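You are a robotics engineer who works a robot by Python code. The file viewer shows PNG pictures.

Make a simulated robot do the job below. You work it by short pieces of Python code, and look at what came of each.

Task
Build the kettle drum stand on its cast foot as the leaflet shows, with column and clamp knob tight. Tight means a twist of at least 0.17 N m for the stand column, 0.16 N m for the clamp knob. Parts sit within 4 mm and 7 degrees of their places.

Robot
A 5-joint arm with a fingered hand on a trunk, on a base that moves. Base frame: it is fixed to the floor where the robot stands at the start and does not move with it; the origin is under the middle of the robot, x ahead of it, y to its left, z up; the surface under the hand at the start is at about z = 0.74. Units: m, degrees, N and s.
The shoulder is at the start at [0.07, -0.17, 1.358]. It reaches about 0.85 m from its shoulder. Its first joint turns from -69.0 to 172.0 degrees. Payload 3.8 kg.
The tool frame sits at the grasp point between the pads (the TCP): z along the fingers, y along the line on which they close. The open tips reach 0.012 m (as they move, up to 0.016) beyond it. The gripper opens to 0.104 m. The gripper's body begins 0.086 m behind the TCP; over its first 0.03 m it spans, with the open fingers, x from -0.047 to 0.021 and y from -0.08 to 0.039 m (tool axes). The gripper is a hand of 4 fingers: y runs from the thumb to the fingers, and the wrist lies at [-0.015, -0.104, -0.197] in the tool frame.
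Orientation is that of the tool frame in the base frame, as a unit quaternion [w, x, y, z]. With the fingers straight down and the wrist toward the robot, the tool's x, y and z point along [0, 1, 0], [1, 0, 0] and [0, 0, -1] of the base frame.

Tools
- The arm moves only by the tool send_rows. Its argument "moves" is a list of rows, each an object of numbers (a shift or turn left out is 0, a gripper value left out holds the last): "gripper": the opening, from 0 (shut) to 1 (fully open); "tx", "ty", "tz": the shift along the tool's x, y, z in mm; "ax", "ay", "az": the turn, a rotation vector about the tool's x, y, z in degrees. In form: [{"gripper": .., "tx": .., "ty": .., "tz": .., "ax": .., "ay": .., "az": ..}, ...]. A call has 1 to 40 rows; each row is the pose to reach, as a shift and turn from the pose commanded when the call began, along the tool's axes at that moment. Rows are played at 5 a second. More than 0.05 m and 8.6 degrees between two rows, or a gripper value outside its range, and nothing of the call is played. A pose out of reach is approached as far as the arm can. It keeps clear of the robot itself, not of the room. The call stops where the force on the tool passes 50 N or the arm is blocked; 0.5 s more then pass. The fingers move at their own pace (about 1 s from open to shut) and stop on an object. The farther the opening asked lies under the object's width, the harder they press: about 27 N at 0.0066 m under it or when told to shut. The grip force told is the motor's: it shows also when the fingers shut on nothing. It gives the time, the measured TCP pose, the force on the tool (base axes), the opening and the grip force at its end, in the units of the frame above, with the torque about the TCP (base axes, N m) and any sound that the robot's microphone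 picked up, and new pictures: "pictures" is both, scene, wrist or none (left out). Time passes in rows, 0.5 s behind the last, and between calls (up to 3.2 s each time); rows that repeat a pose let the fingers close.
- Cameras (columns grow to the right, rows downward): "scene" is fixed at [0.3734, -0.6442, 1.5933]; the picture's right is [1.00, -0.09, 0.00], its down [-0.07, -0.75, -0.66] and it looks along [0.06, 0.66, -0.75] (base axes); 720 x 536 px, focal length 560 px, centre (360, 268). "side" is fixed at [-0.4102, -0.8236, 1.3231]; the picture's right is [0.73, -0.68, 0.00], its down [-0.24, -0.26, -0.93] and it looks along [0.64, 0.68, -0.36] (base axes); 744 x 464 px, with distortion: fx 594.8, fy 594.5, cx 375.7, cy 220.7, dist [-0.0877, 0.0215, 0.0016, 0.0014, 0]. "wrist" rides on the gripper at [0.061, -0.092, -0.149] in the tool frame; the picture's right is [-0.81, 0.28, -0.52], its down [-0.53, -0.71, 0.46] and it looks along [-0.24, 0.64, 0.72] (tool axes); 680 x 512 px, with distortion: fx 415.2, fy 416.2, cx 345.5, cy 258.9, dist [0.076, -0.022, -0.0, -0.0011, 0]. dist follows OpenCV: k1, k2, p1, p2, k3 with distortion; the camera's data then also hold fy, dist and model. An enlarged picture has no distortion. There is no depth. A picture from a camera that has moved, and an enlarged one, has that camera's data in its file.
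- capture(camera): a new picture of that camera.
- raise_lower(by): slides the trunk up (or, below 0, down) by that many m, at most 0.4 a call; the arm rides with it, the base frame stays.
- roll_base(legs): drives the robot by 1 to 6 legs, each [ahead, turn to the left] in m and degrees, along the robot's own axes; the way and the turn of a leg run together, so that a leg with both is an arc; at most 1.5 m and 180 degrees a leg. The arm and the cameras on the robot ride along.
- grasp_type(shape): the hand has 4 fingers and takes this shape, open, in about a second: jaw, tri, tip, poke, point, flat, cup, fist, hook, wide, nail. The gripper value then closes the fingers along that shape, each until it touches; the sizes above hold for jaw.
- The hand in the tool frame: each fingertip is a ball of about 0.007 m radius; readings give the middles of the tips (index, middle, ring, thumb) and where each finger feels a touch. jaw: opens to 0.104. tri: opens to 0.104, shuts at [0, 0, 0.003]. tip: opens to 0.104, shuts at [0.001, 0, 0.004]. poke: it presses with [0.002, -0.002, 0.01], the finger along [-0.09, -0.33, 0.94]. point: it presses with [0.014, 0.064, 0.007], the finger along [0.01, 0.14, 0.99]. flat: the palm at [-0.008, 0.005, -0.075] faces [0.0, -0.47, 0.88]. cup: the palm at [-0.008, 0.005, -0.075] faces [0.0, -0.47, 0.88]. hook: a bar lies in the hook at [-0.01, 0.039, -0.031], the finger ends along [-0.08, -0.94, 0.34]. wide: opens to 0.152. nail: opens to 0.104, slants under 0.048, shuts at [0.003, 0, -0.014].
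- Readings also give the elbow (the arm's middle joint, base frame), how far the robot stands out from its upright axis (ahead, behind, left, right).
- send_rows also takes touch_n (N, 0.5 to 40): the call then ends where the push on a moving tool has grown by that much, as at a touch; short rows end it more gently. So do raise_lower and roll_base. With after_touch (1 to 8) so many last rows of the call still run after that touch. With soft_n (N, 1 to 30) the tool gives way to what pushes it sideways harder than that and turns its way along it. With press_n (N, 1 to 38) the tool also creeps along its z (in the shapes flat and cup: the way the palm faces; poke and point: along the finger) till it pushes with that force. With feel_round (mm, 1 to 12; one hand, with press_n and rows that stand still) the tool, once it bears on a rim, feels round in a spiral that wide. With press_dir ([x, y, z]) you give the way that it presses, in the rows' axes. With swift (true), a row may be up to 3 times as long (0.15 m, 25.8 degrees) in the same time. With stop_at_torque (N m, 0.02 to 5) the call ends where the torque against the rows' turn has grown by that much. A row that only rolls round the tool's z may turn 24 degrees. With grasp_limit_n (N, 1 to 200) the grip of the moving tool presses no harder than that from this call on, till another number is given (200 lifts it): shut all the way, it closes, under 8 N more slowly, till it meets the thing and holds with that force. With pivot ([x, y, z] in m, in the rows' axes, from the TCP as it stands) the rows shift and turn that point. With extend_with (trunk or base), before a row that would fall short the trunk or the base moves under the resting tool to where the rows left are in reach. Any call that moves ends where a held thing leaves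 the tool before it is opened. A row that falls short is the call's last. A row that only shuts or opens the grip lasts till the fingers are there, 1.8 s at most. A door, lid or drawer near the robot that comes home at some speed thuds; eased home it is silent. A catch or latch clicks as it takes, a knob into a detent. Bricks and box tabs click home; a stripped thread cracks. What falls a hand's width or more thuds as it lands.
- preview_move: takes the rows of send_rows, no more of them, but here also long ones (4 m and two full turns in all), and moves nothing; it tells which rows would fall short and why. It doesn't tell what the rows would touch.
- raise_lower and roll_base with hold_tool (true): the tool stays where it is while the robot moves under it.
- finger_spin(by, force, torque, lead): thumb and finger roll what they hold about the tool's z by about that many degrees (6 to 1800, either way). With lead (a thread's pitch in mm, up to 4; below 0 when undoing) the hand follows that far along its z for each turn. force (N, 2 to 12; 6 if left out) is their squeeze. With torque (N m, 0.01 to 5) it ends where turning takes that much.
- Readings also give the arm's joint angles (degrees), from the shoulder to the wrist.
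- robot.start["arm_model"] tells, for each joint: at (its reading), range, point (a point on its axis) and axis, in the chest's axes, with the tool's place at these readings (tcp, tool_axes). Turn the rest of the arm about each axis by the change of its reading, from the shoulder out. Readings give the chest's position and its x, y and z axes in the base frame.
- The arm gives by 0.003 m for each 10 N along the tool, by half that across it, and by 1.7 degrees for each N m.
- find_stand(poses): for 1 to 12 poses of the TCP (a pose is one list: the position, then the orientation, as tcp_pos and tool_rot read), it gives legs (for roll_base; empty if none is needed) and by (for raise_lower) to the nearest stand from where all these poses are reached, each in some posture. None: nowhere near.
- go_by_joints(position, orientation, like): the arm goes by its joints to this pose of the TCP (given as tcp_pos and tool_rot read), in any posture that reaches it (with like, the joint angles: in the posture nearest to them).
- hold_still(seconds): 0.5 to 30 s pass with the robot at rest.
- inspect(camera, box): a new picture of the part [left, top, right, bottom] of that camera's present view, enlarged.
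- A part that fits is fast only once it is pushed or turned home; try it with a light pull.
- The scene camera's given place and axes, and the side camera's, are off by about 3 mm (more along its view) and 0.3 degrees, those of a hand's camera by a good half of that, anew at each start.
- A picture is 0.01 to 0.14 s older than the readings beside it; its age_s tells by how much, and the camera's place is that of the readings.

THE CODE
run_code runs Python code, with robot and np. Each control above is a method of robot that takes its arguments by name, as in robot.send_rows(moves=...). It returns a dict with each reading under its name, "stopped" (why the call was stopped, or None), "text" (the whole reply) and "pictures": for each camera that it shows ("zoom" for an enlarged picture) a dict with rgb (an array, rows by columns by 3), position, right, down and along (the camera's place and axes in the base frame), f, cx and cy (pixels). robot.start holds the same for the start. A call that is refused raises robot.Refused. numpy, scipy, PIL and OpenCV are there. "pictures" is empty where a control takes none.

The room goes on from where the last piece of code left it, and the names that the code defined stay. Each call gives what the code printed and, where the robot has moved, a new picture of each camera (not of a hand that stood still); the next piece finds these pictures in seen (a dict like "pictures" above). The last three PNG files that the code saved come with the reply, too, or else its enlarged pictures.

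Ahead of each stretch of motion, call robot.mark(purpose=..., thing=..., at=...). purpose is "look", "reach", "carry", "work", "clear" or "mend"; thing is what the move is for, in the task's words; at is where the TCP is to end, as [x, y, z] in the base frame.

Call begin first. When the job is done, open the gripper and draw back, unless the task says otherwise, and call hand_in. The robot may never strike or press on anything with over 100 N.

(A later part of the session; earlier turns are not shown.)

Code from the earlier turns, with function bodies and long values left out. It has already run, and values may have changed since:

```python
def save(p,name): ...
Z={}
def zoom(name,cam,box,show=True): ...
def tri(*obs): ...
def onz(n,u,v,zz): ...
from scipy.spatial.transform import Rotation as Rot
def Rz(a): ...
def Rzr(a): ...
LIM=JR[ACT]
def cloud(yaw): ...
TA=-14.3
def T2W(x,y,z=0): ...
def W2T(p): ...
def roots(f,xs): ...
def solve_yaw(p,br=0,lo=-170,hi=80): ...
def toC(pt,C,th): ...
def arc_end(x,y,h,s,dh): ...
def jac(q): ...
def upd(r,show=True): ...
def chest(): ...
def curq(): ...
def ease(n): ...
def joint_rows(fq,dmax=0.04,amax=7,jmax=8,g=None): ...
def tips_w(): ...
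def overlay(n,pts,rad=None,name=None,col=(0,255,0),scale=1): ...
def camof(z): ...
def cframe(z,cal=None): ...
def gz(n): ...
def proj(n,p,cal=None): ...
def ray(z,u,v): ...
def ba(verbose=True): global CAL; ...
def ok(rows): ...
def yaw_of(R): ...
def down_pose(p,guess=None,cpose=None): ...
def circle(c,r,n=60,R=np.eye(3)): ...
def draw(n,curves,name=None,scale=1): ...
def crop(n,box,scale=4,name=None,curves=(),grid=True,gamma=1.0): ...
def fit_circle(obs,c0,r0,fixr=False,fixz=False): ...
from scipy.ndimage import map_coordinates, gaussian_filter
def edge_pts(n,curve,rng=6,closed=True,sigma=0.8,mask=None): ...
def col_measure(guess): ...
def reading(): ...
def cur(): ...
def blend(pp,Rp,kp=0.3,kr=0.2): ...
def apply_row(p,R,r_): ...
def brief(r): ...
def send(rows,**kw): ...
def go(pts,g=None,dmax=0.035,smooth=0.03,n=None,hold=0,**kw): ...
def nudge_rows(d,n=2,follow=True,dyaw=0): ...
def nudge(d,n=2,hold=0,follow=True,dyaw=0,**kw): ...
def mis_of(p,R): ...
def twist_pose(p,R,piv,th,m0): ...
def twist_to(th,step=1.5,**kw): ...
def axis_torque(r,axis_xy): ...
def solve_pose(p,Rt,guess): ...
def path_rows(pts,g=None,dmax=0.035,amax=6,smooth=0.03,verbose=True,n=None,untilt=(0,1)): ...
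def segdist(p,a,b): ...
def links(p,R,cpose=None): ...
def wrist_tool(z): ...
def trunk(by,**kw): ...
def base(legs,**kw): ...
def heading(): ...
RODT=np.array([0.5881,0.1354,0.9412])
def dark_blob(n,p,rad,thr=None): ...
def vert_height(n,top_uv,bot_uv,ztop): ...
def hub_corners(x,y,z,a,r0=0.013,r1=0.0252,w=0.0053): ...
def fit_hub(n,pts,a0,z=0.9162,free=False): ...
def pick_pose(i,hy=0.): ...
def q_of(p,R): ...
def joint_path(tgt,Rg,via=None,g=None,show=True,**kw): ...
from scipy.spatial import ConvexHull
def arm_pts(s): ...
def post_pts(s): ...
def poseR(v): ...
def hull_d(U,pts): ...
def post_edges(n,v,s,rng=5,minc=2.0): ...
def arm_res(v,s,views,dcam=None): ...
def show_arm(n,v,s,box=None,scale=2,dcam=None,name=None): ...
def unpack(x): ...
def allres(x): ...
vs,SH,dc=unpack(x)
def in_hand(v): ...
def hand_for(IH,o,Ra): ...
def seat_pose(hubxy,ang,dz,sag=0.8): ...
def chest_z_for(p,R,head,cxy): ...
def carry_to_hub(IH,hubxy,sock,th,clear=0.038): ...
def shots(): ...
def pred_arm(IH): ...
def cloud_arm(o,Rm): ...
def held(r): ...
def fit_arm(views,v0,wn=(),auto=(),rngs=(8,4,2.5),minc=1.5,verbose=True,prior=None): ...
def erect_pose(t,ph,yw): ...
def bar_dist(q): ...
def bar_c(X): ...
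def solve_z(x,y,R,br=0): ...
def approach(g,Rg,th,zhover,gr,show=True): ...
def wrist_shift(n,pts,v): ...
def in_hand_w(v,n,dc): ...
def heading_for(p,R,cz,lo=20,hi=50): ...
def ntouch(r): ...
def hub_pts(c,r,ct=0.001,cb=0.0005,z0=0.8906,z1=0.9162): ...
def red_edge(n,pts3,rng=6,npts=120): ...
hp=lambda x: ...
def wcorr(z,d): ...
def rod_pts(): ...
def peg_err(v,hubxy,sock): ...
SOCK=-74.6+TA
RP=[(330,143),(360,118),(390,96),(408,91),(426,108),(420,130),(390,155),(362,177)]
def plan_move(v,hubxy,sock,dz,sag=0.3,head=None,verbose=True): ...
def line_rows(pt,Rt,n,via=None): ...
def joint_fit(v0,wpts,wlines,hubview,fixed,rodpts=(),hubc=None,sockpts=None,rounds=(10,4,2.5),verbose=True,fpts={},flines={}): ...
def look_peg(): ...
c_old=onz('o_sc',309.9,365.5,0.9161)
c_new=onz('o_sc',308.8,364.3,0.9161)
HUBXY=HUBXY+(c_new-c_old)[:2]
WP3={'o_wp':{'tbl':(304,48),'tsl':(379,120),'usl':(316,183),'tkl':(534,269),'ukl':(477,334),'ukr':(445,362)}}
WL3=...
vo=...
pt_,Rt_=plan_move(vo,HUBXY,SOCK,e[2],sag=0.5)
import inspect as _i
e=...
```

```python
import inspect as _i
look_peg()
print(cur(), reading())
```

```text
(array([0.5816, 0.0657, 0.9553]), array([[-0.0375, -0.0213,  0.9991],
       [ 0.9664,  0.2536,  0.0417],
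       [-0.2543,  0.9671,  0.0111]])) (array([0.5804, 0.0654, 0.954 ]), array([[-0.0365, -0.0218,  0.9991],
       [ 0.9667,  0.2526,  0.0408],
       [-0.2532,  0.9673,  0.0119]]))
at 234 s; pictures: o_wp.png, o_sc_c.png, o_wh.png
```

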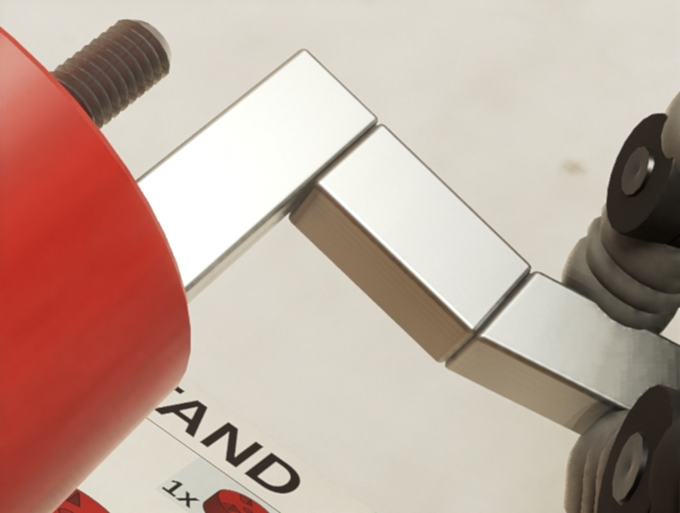

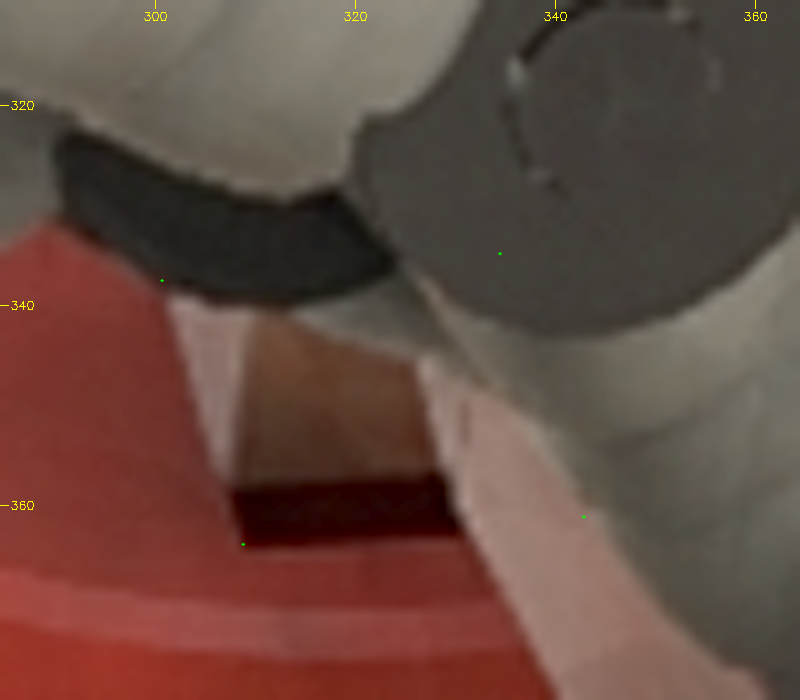

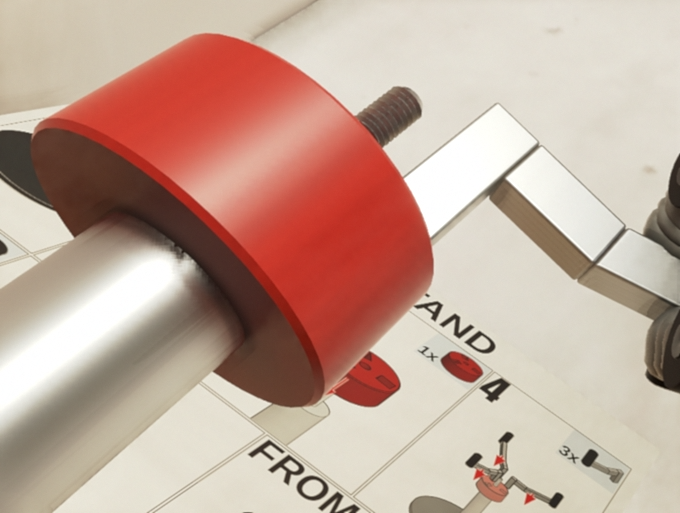

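```python
robot.mark(purpose='carry',thing='arm 1',at=[0.581,0.065,0.936])
p,R=cur()
print(pt_-p)
r=send(line_rows(pt_,Rt_,2))
look_peg()
```

```text
[ 0.0008 -0.0005  0.0007]
t 235.0 stopped: None | tcp [0.5837 0.0653 0.9568] yaw 94.2 z-axis [0.999 0.037 0.01 ] F [0.4, -0.3, -0.1] T [0.0, 0.01, 0.01] w 0.0014 gf 12.1
    fingertips: [[0.0096, 0.0056, 0.0041], [-0.008, 0.0067, 0.0041], [-0.0246, -0.0036, -0.0652], [0.0004, -0.0149, 0.0034]]
    touch: [[0.0087, 0.0009, 0.004], [-0.0083, 0.0022, 0.0041], -, [-0.0009, -0.0104, 0.0036]]
    joint angles: [-6.7, -7.4, 0.0, 68.5, 0.0, 64.6, -28.3]
at 235 s; pictures: scene, wrist, side, o_wp.png, o_sc_c.png, o_wh.png
```

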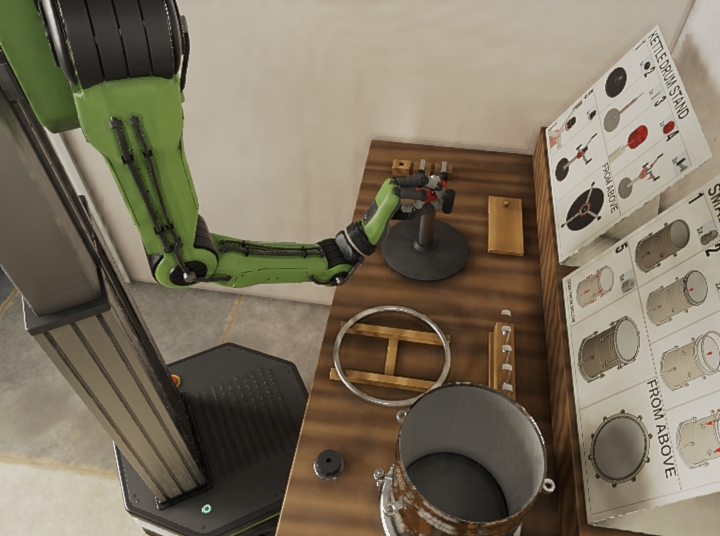

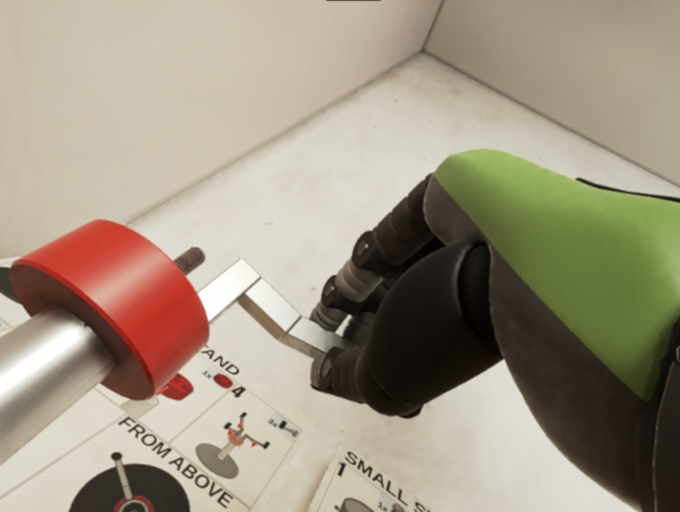

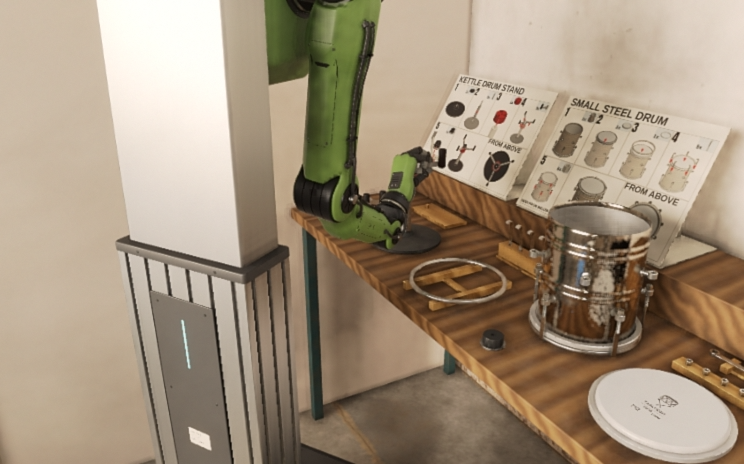

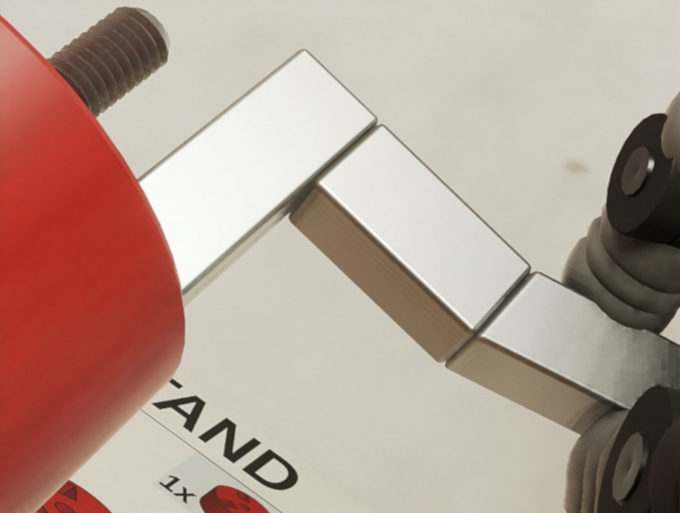

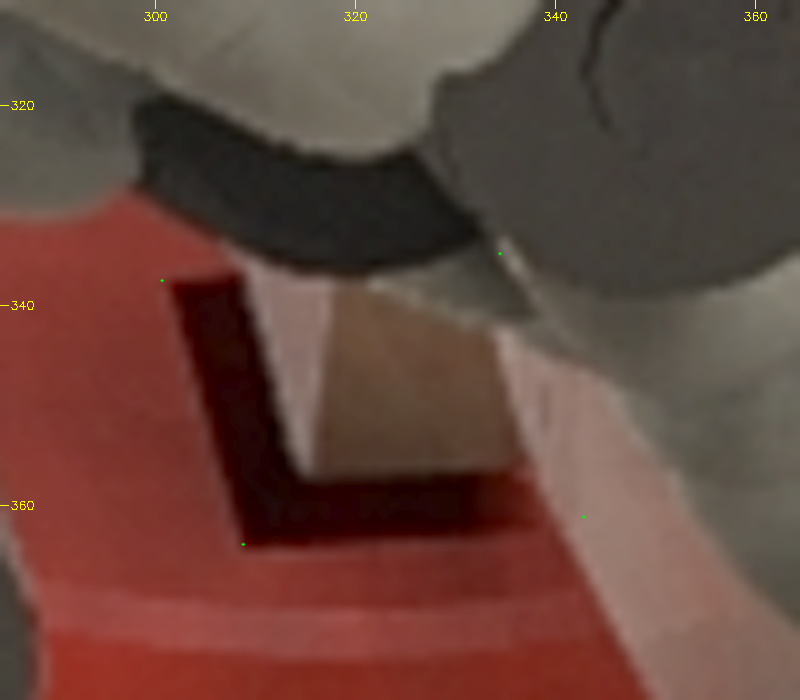

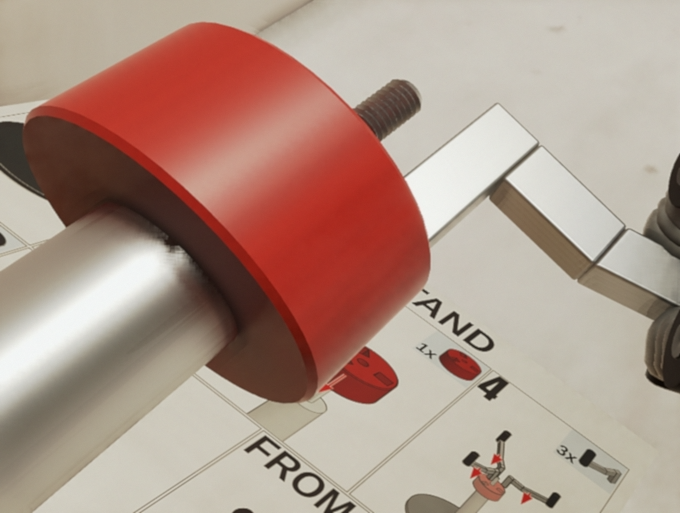

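```python
print(WP3,WL3,RP)
def rod_edge(n,d,rng=5):
    z=wcorr(Z[n],d);im=Z[n]['rgb'].astype(float);g=gaussian_filter(im[...,1],0.7)
    U=proj(z,rod_pts());Hh=U[ConvexHull(U).vertices];Hh=np.vstack([Hh,Hh[:1]])
    Ls=np.r_[0,np.cumsum(np.linalg.norm(np.diff(Hh,axis=0),axis=1))];t=np.linspace(0,Ls[-1],60,endpoint=False)
    Q=np.c_[np.interp(t,Ls,Hh[:,0]),np.interp(t,Ls,Hh[:,1])];T=np.roll(Q,-1,0)-np.roll(Q,1,0);T/=np.linalg.norm(T,axis=1)[:,None];N=np.c_[T[:,1],-T[:,0]]
    ss=np.arange(-rng,rng+.01,0.25);out=[]
    for q,nn in zip(Q,N):
        xy=q+ss[:,None]*nn;pr=map_coordinates(g,[xy[:,1],xy[:,0]],order=1);rr=map_coordinates(im[...,0],[xy[:,1],xy[:,0]],order=1)
        if pr[-1]<170 or pr[0]>110 or (rr-pr).max()>45: continue
        out.append(xy[np.argmax(np.gradient(pr))])
    return np.array(out)
def fit_now(corner,v0):
    fp={'o_sc':{'bsl':np.array(corner)}}
    v,d=joint_fit(v0,WP3,WL3,'o_wh',['o_sc','o_sd'],hubc=HUBXY,fpts=fp,verbose=False)
    rp=rod_edge('o_wh',d)
    v,d=joint_fit(v,WP3,WL3,'o_wh',['o_sc','o_sd'],rodpts=rp,hubc=HUBXY,fpts=fp,rounds=(4,2.5))
    peg_err(v,HUBXY,SOCK);print('corner pred',proj(Z['o_sc'],poseR(v)@arm_pts(SH)['bsl']+v[:3]),len(rp))
    return v
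vo2=fit_now((315.0,357.2),vo+[0.002,0,0,0,0,0])
```

```text
{'o_wp': {'tbl': (304, 48), 'tsl': (379, 120), 'usl': (316, 183), 'tkl': (534, 269), 'ukl': (477, 334), 'ukr': (445, 362)}} {'o_wp': [(('tbl', 'bbl'), (139, 181)), (('tsl', 'bsl'), (187, 287)), (('tkl', 'tjl'), (600, 309)), (('ukl', 'ujl'), (615, 406)), (('ukr', 'ujr'), (578, 433))]} [(330, 143), (360, 118), (390, 96), (408, 91), (426, 108), (420, 130), (390, 155), (362, 177)]
arm [0.589  0.1166 0.9511] dir(table) -75.53 sag 1.57 roll -0.2 | wrist corr [-1.85  0.28  0.34 -0.04  0.56 -0.13] rms 0.98 sd [0.25 0.09 0.17 0.18 0.1  0.2 ] [70, 70] 29
peg end - socket: world [1.31 0.23 2.26]  (radial, tangential, up) [-0.2   1.32  2.26] heading err -0.93
corner pred [314.5429 356.8394] 15
at 235 s; pictures: none, as the robot has not moved
```

```python
r=nudge([-0.0013,-0.0002,0],n=1,follow=False)
look_peg()
```

```text
t 235.7 stopped: None | tcp [0.5822 0.0648 0.9558] yaw 94.2 z-axis [0.999 0.037 0.01 ] F [0.5, -0.4, -1.0] T [0.0, 0.05, 0.02] w 0.0014 gf 12.3
    fingertips: [[0.0096, 0.0056, 0.0041], [-0.008, 0.0067, 0.0041], [-0.0246, -0.0036, -0.0652], [0.0004, -0.0149, 0.0034]]
    touch: [[0.009, 0.0005, 0.0036], [-0.0077, 0.0016, 0.004], -, [-0.0001, -0.0105, 0.0044]]
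    joint angles: [-6.9, -7.4, 0.0, 68.7, 0.0, 64.7, -28.2]
at 236 s; pictures: scene, wrist, side, o_wp.png, o_sc_c.png, o_wh.png
```

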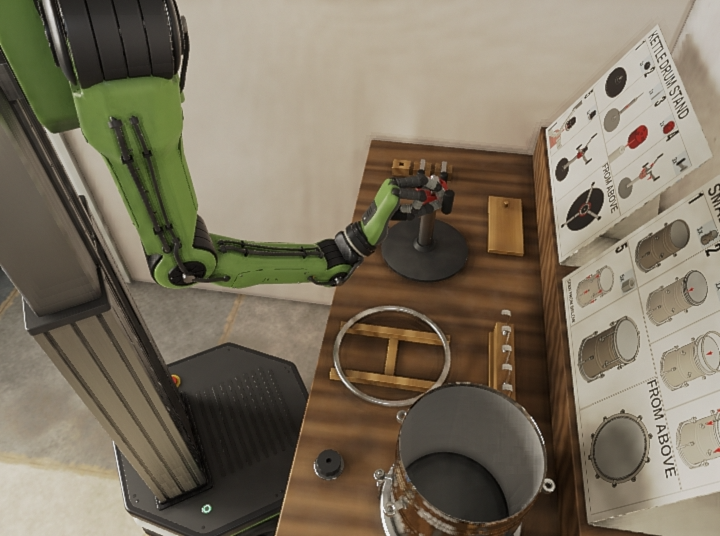

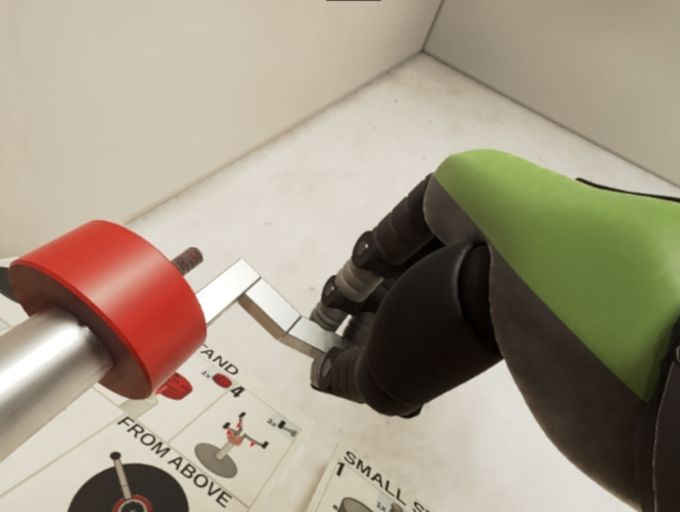

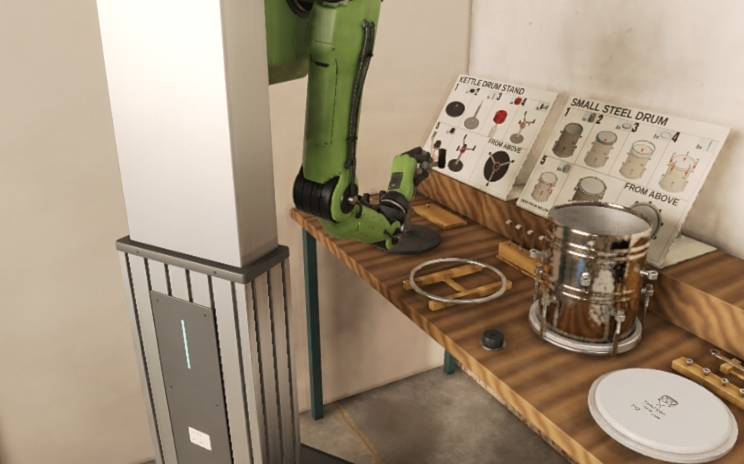

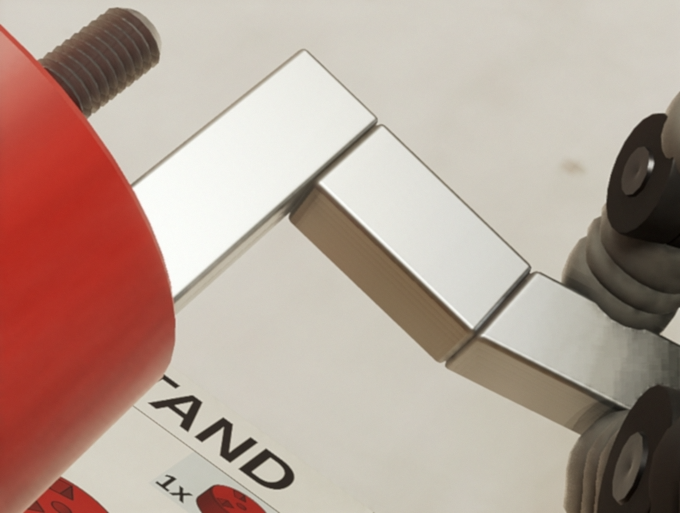

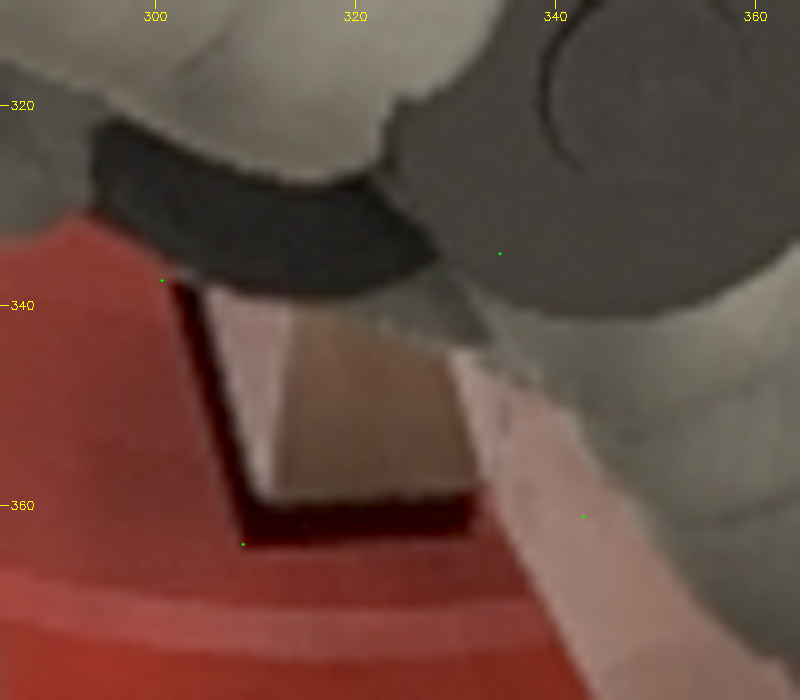

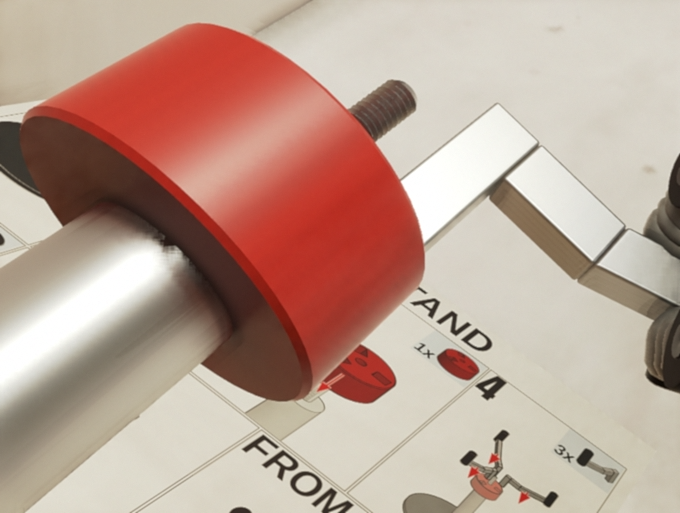

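```python
vo3=fit_now((310.8,359.8),vo2+[-0.0013,0,0,0,0,0])
```

```text
arm [0.5875 0.1157 0.951 ] dir(table) -75.54 sag 1.54 roll -0.21 | wrist corr [-0.96  0.89  0.24 -0.04  0.67 -0.11] rms 1.0 sd [0.25 0.09 0.18 0.18 0.11 0.19] [70, 70] 30
peg end - socket: world [-0.13 -0.61  2.16]  (radial, tangential, up) [ 0.61 -0.14  2.16] heading err -0.94
corner pred [310.358  359.2186] 15
at 236 s; pictures: none, as the robot has not moved
```

```python
r=trunk(-0.021,touch_n=2.5)
look_peg()
```

```text
t 237.4 stopped: None | tcp [0.5818 0.0651 0.9356] yaw 94.5 z-axis [0.999 0.038 0.011] F [0.0, -0.9, -0.2] T [0.02, 0.0, 0.0] w 0.0016 gf 11.7
    fingertips: [[0.0097, 0.005, 0.0039], [-0.008, 0.0067, 0.0041], [-0.0246, -0.0036, -0.0652], [-0.0012, -0.0147, 0.0042]]
    touch: [[0.0095, 0.0014, 0.0039], [-0.0081, 0.0016, 0.0036], -, [-0.0007, -0.0101, 0.004]]
    joint angles: [-6.7, -7.5, 0.0, 67.9, 0.0, 65.3, -28.3]
at 237 s; pictures: scene, wrist, side, o_wp.png, o_sc_c.png, o_wh.png
```

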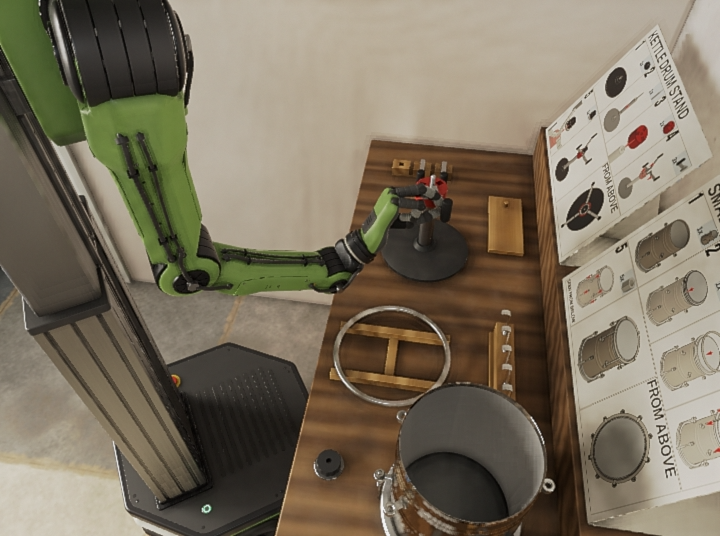

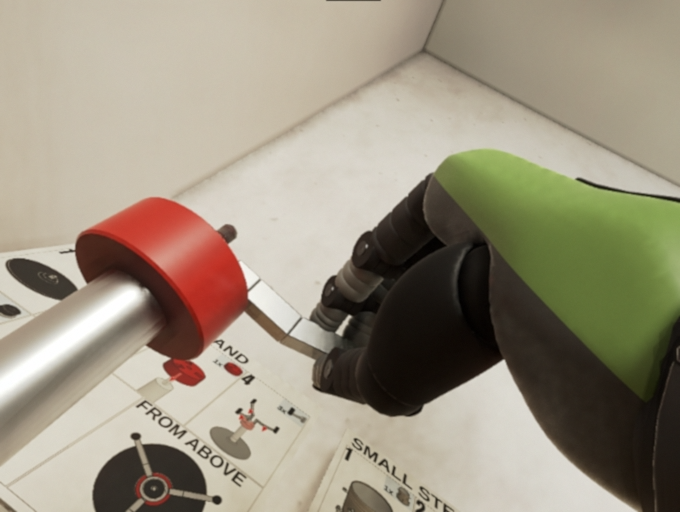

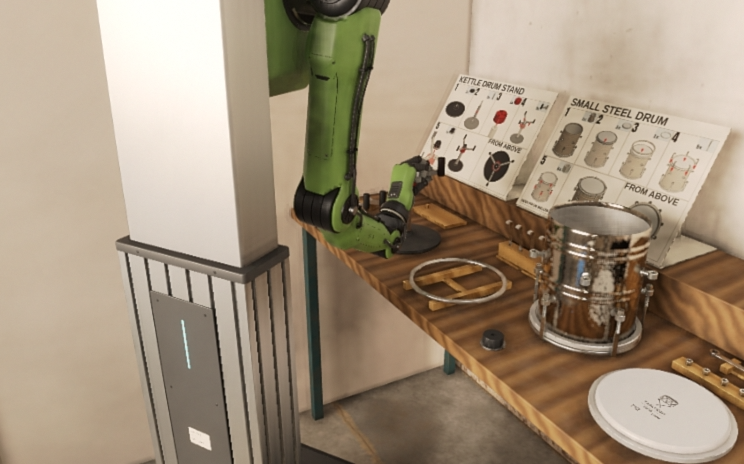

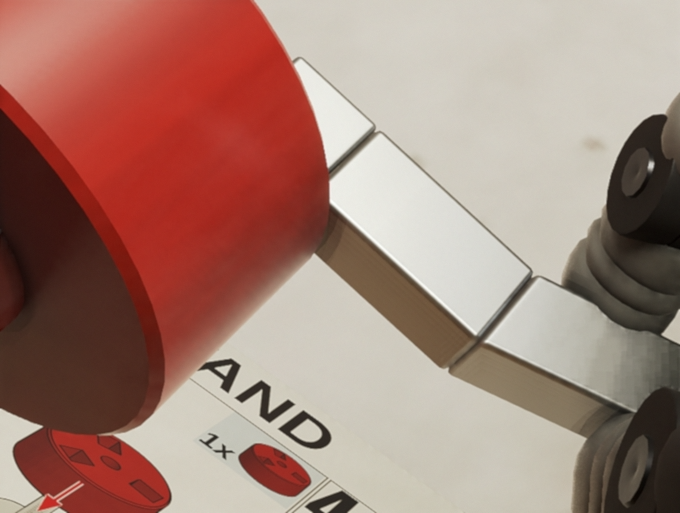

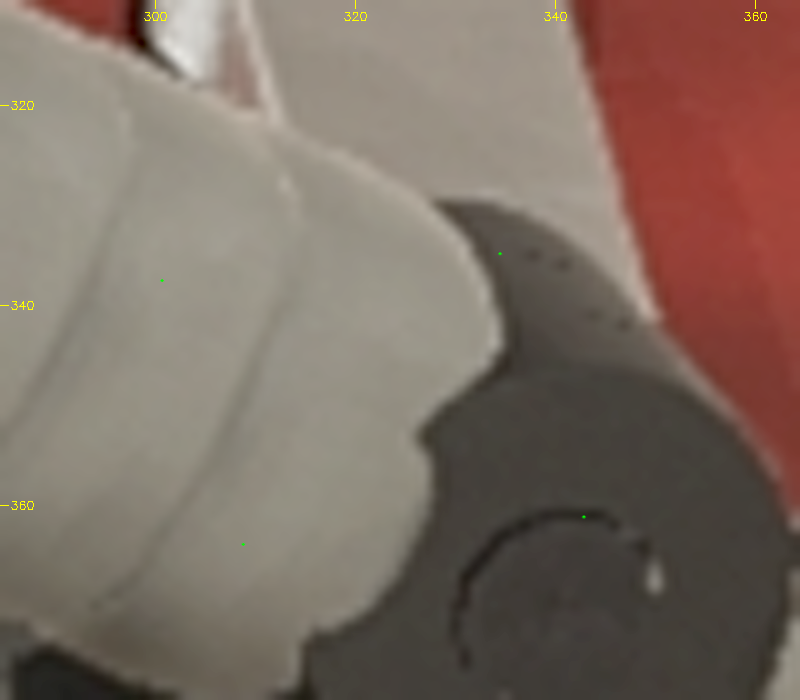

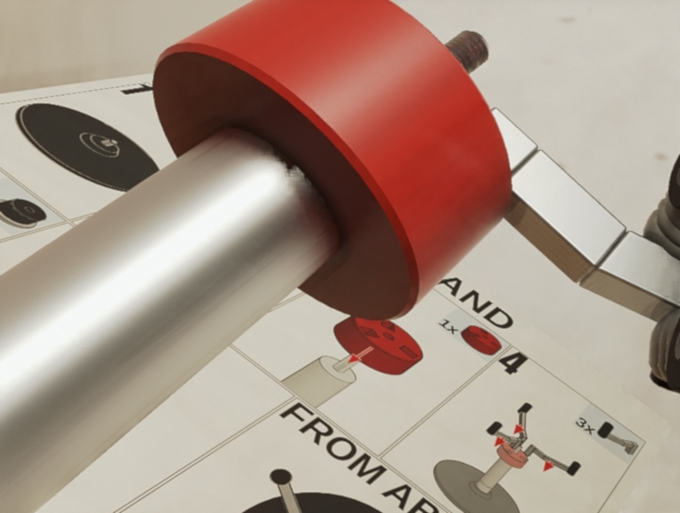

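```python
r=trunk(-0.006,touch_n=3)
look_peg();save(Z['o_sc'],'o_sc.png');save(Z['o_sd'],'o_sd.png')
```

```text
t 238.6 stopped: the force on the tool changed by as much as was asked; the commanded pose is now the measured one | tcp [0.58   0.0643 0.9319] yaw 94.5 z-axis [0.999 0.038 0.011] F [0.2, -2.1, 1.7] T [0.04, -0.02, 0.02] w 0.0013 gf 11.6
    fingertips: [[0.01, 0.0065, 0.0052], [-0.008, 0.0067, 0.0041], [-0.0246, -0.0036, -0.0652], [0.0001, -0.014, 0.0036]]
    touch: [[0.0096, 0.0016, 0.0058], [-0.0077, 0.0012, 0.0036], -, [-0.0003, -0.0092, 0.0037]]
    joint angles: [-7.1, -7.5, 0.0, 69.2, 0.0, 64.5, -28.2]
    stopped: the force on the tool changed by as much as was asked; the commanded pose is now the measured one
at 239 s; pictures: scene, wrist, side, o_wh.png, o_sc.png, o_sd.png
```

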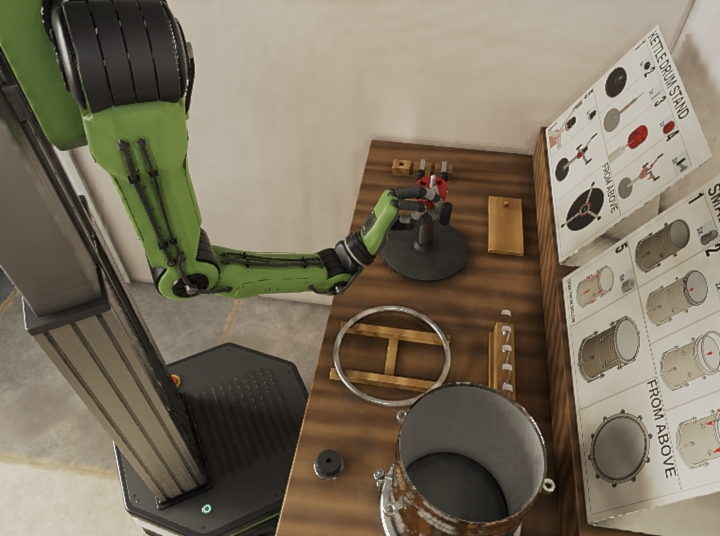

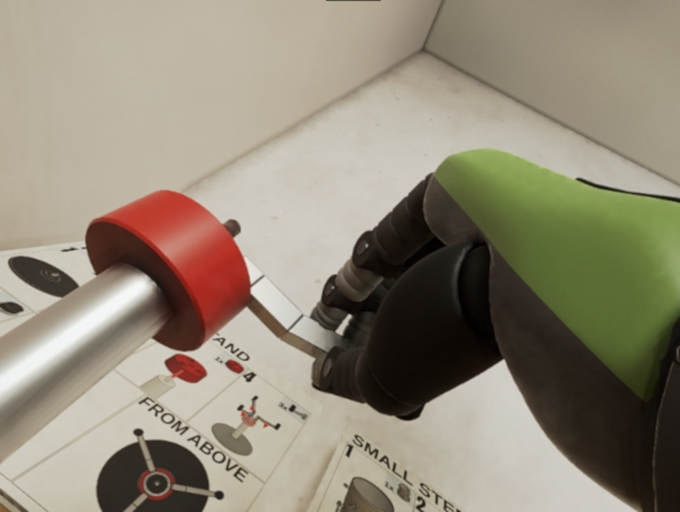

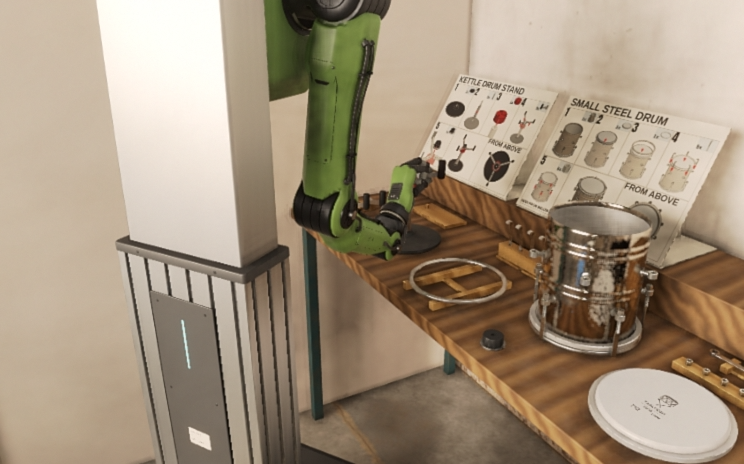

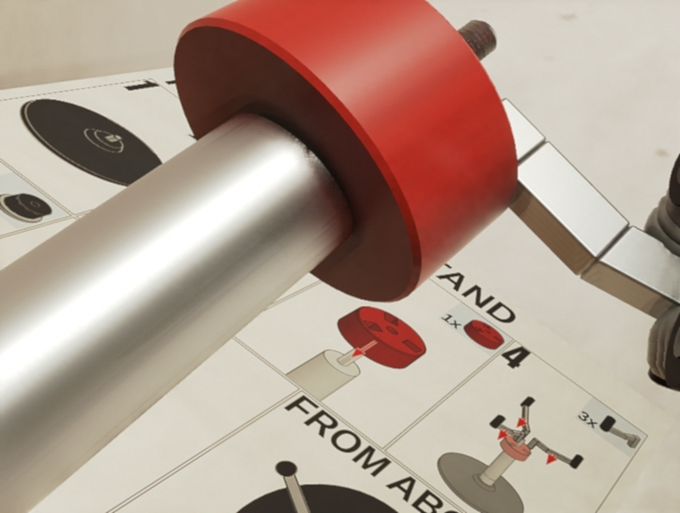

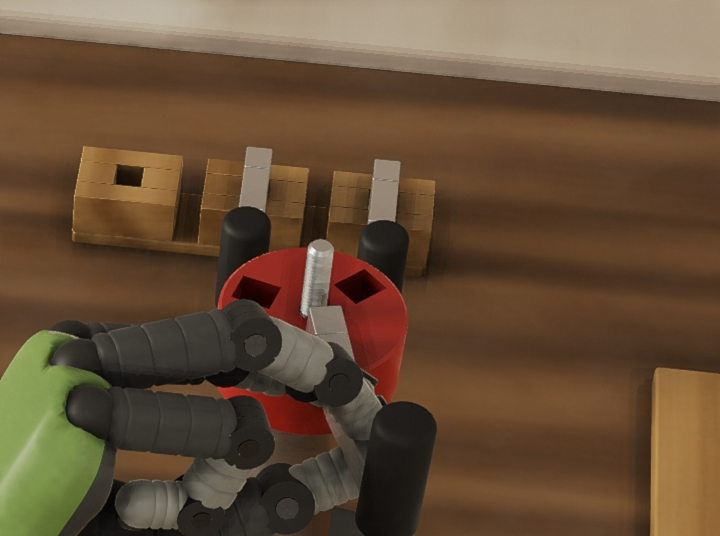

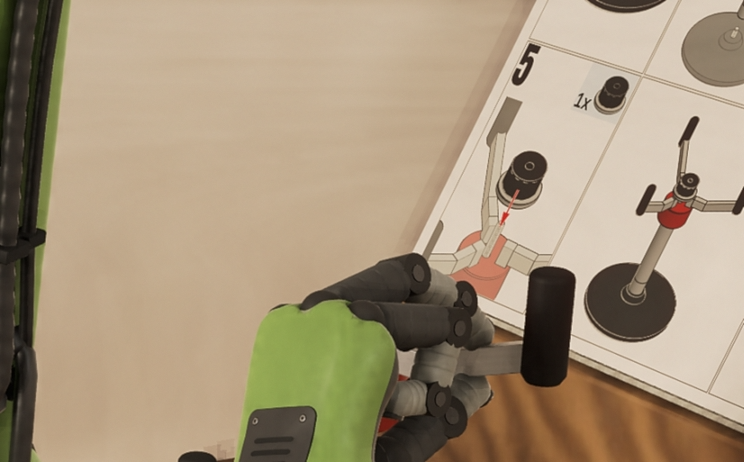

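```python
cur_=[hub_corners(*HUBXY,0.9161,SOCK,0.0127,0.025,0.0053)]
A=arm_pts(SH);vs_=np.r_[np.r_[HUBXY,0.9161+0.011]+Rz(SOCK)@np.array([0.01885,0,0]),SOCK,0,0]
crop('o_sc',[210,230,420,370],4,curves=cur_+[[poseR(vs_)@A[k]+vs_[:3] for k in ('tbl','tbr','tsl','tsr')]],gamma=0.8)
show_arm('o_sd',vs_,SH,box=[380,240,620,420],scale=3)
```

```text
at 239 s; pictures: o_sc_c.png, o_sd_a.png
```

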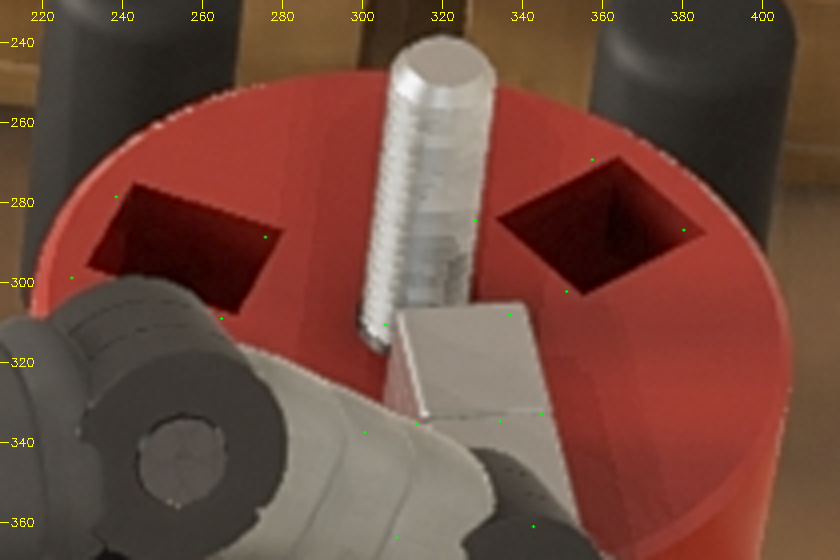

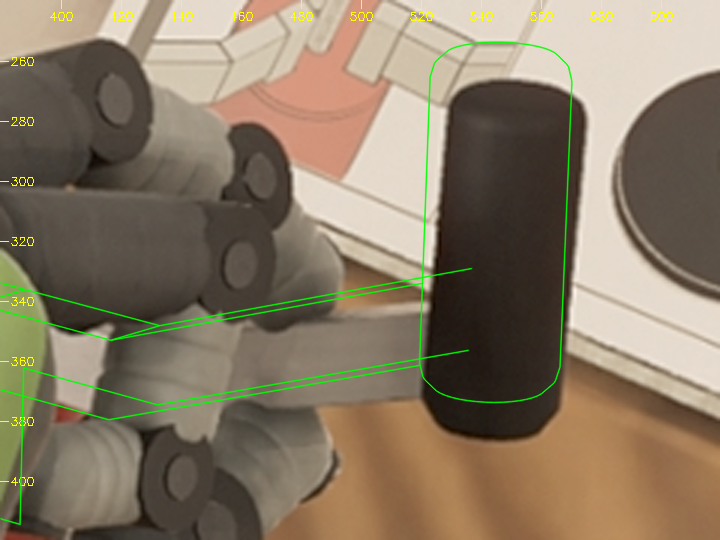

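```python
p,R=cur()
def on_toolx(n,u,x):
    z=Z[n];d=np.array(z['along'])+np.array(z['right'])*(u[0]-z['cx'])/z['f']+np.array(z['down'])*(u[1]-z['cy'])/z['f']
    o=R.T@(np.array(z['position'])-p);d=R.T@d;t=(x-o[0])/d[0];return (o+t*d).round(4)
for nm,u,x in (('ring PIP',(252,445),-0.037),('ring DIP',(202,515),-0.035),('ring tip',(135,505),-0.0246),('mid PIP',(255,343),-0.02),('mid DIP',(339,382),-0.017),('thumb IP',(287,508),-0.008)):
    print(nm,on_toolx('o_sc',u,x))
for nm,u,x in (('ring PIP',(460,328),-0.037),('ring DIP',(440,400),-0.035),('mid PIP',(418,272),-0.02),('mid DIP',(466,297),-0.017)):
    print(nm,on_toolx('o_sd',u,x))
print(tri([('o_sc',(252,445)),('o_sd',(460,328))]) if False else '')
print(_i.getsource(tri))
cp,cR=chest();print(cp,W2T(cp),heading()-TA,LIM)
def grasp_pose(o,Ra,X,beta,dz=0.0):
    # tool z down, tool x toward the peg, tool y = arm's +Y ; beta: top leans toward the peg (relative to the arm's frame)
    Rl=np.array([[-1,0,0],[0,1,0],[0,0,-1]],float)
    Rl=Rot.from_euler('y',-beta,degrees=True).as_matrix()@Rl
    c=bar_c(X)+[0,0,dz]
    return o+Ra@(c-Rl@np.array([0.0005,0,0.004])),Ra@Rl
for k,xt in ((2,0.5121),(3,0.5621)):
    o=T2W(np.array([xt,0.5273,0.780]));Ra=poseR([0,0,0,-90.3+TA,3.7,0])
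    for beta in (4,10,14,19.5):
        g,Rg=grasp_pose(o,Ra,0.052,beta)
        print('arm',k,'beta',beta,W2T(g).round(3),(Rz(-TA)@Rg[:,2]).round(2))
        for th in range(95,135,5):
            s=chest_z_for(g,Rg,th+TA,cp[:2])
            if s and s[0][0]<1.487: print('    ',th,s)
```

```text
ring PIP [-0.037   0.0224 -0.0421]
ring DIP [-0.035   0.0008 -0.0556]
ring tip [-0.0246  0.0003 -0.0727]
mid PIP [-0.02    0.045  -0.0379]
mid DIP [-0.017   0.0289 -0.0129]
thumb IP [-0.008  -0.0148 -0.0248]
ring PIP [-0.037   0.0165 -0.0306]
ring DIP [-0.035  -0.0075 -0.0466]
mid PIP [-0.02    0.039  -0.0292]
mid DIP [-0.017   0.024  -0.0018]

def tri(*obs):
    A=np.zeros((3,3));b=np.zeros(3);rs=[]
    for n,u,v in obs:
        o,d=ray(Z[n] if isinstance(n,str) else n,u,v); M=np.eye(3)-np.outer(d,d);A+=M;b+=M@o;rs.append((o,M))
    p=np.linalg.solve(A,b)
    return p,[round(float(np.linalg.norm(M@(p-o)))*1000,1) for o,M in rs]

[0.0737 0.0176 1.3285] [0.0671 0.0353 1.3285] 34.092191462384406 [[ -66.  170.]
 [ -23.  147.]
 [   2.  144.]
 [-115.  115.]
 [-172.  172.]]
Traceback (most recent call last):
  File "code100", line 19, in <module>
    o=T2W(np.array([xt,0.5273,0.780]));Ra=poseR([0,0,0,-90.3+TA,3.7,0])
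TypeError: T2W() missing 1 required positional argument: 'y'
at 239 s; pictures: none, as the robot has not moved
```

```python
def TW3(v): return Rz(TA)@np.array(v,float)
for k,xt in ((2,0.5121),(3,0.5621)):
    o=TW3([xt,0.5273,0.780]);Ra=poseR([0,0,0,-90.3+TA,3.7,0])
    for beta in (8,12,16,19.5):
        g,Rg=grasp_pose(o,Ra,0.05,beta)
        print('arm',k,'beta',beta,W2T(g).round(3),(Rz(-TA)@Rg[:,2]).round(2))
        for th in range(100,135,5):
            s=chest_z_for(g,Rg,th+TA,cp[:2])
            if s and s[0][0]<1.487: print('    ',th,s)
for beta in (8,12,16):
  for sk in (-90,-75,-60):
    Ra=poseR([0,0,0,sk+TA,1,0]);o=np.r_[RODT[:2],0.927]+Rz(sk+TA)@np.array([0.01885,0,0])
    g,Rg=grasp_pose(o,Ra,0.05,beta)
    print('insert beta',beta,'sock',sk,W2T(g).round(3))
    for th in range(50,125,10):
        s=chest_z_for(g,Rg,th+TA,cp[:2])
        if s and s[0][0]<1.47: print('    ',th,s)
```

```text
arm 2 beta 8 [0.512 0.477 0.783] [-0.   -0.07 -1.  ]
     100 [(np.float64(1.3116), array([  0.,  36.,  81., -91.,  96.]))]
     105 [(np.float64(1.377), array([ -2.,  35.,  67., -79., 101.]))]
     110 [(np.float64(1.4275), array([ -1.,  34.,  52., -67., 105.]))]
     115 [(np.float64(1.4643), array([  3.,  34.,  34., -55., 107.]))]
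arm 2 beta 12 [0.512 0.477 0.783] [-0.   -0.14 -0.99]
     100 [(np.float64(1.299), array([  3.,  36.,  81., -96.,  92.]))]
     105 [(np.float64(1.371), array([  1.,  35.,  66., -82.,  97.]))]
     110 [(np.float64(1.4244), array([  2.,  34.,  49., -69., 101.]))]
     115 [(np.float64(1.4605), array([  6.,  34.,  30., -56., 103.]))]
arm 2 beta 16 [0.512 0.478 0.783] [-0.   -0.21 -0.98]
     100 [(np.float64(1.2804), array([   5.,   37.,   81., -101.,   88.]))]
     105 [(np.float64(1.3604), array([  3.,  35.,  65., -86.,  93.]))]
     110 [(np.float64(1.417), array([  5.,  34.,  47., -73.,  97.]))]
arm 2 beta 19.5 [0.512 0.478 0.783] [-0.   -0.27 -0.96]
     100 [(np.float64(1.258), array([   8.,   38.,   82., -107.,   84.]))]
     105 [(np.float64(1.3471), array([  5.,  36.,  64., -90.,  90.]))]
     110 [(np.float64(1.4072), array([  7.,  34.,  46., -76.,  93.]))]
arm 3 beta 8 [0.562 0.477 0.783] [-0.   -0.07 -1.  ]
     100 [(np.float64(1.3544), array([  4.,  37.,  64., -77.,  93.]))]
     105 [(np.float64(1.4061), array([  4.,  36.,  49., -65.,  97.]))]
     110 [(np.float64(1.4419), array([  7.,  36.,  31., -53., 100.]))]
arm 3 beta 12 [0.562 0.477 0.783] [-0.   -0.14 -0.99]
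     100 [(np.float64(1.3413), array([  6.,  37.,  64., -82.,  90.]))]
     105 [(np.float64(1.3974), array([  7.,  36.,  48., -69.,  93.]))]
     110 [(np.float64(1.4339), array([ 10.,  36.,  29., -56.,  96.]))]
arm 3 beta 16 [0.562 0.478 0.783] [-0.   -0.21 -0.98]
     100 [(np.float64(1.323), array([  8.,  37.,  65., -87.,  86.]))]
     105 [(np.float64(1.3844), array([  9.,  37.,  47., -73.,  90.]))]
arm 3 beta 19.5 [0.562 0.478 0.783] [-0.   -0.27 -0.96]
     100 [(np.float64(1.302), array([ 10.,  38.,  66., -92.,  82.]))]
     105 [(np.float64(1.3696), array([ 10.,  37.,  48., -78.,  87.]))]
     110 [(np.float64(1.4104), array([ 14.,  37.,  29., -64.,  89.]))]
insert beta 8 sock -90 [0.536 0.208 0.932]
     70 [(np.float64(1.3256), array([ -13.,   39.,  130., -113.,   78.]))]
     80 [(np.float64(1.4301), array([-29.,  42., 117., -93.,  97.]))]
insert beta 8 sock -75 [0.554 0.21  0.932]
     70 [(np.float64(1.383), array([-21.,  40., 122., -90.,  71.]))]
     80 [(np.float64(1.4426), array([-34.,  46., 114., -78.,  90.]))]
insert beta 8 sock -60 [0.571 0.217 0.932]
     50 [(np.float64(1.2269), array([  14.,   18.,  131., -112.,   18.]))]
     60 [(np.float64(1.3891), array([-11.,  29., 117., -79.,  40.]))]
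     70 [(np.float64(1.4411), array([-23.,  39., 111., -68.,  60.]))]
     80 [(np.float64(1.4553), array([-38.,  50., 109., -62.,  83.]))]
insert beta 12 sock -90 [0.536 0.208 0.932]
     80 [(np.float64(1.4231), array([-26.,  41., 116., -99.,  92.]))]
insert beta 12 sock -75 [0.554 0.21  0.932]
     70 [(np.float64(1.3575), array([-17.,  40., 125., -99.,  67.]))]
     80 [(np.float64(1.4343), array([-32.,  45., 115., -84.,  86.]))]
insert beta 12 sock -60 [0.571 0.217 0.932]
     60 [(np.float64(1.3331), array([ -6.,  31., 124., -93.,  37.]))]
     70 [(np.float64(1.4109), array([-22.,  40., 116., -77.,  58.]))]
     80 [(np.float64(1.4455), array([-36.,  49., 111., -69.,  79.]))]
     90 [(np.float64(1.4515), array([-53.,  60., 111., -64., 104.]))]
insert beta 16 sock -90 [0.536 0.208 0.932]
     80 [(np.float64(1.4116), array([ -23.,   40.,  117., -104.,   88.]))]
insert beta 16 sock -75 [0.554 0.21  0.932]
     70 [(np.float64(1.3259), array([ -13.,   41.,  128., -108.,   62.]))]
     80 [(np.float64(1.4214), array([-29.,  45., 116., -90.,  81.]))]
insert beta 16 sock -60 [0.571 0.217 0.932]
     60 [(np.float64(1.2687), array([   2.,   31.,  131., -108.,   31.]))]
     70 [(np.float64(1.3793), array([-20.,  41., 120., -86.,  55.]))]
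     80 [(np.float64(1.4316), array([-34.,  49., 114., -75.,  75.]))]
     90 [(np.float64(1.4573), array([-48.,  56., 109., -69.,  96.]))]
     100 [(np.float64(1.4592), array([-64.,  63., 108., -64., 118.]))]
at 239 s; pictures: none, as the robot has not moved
```

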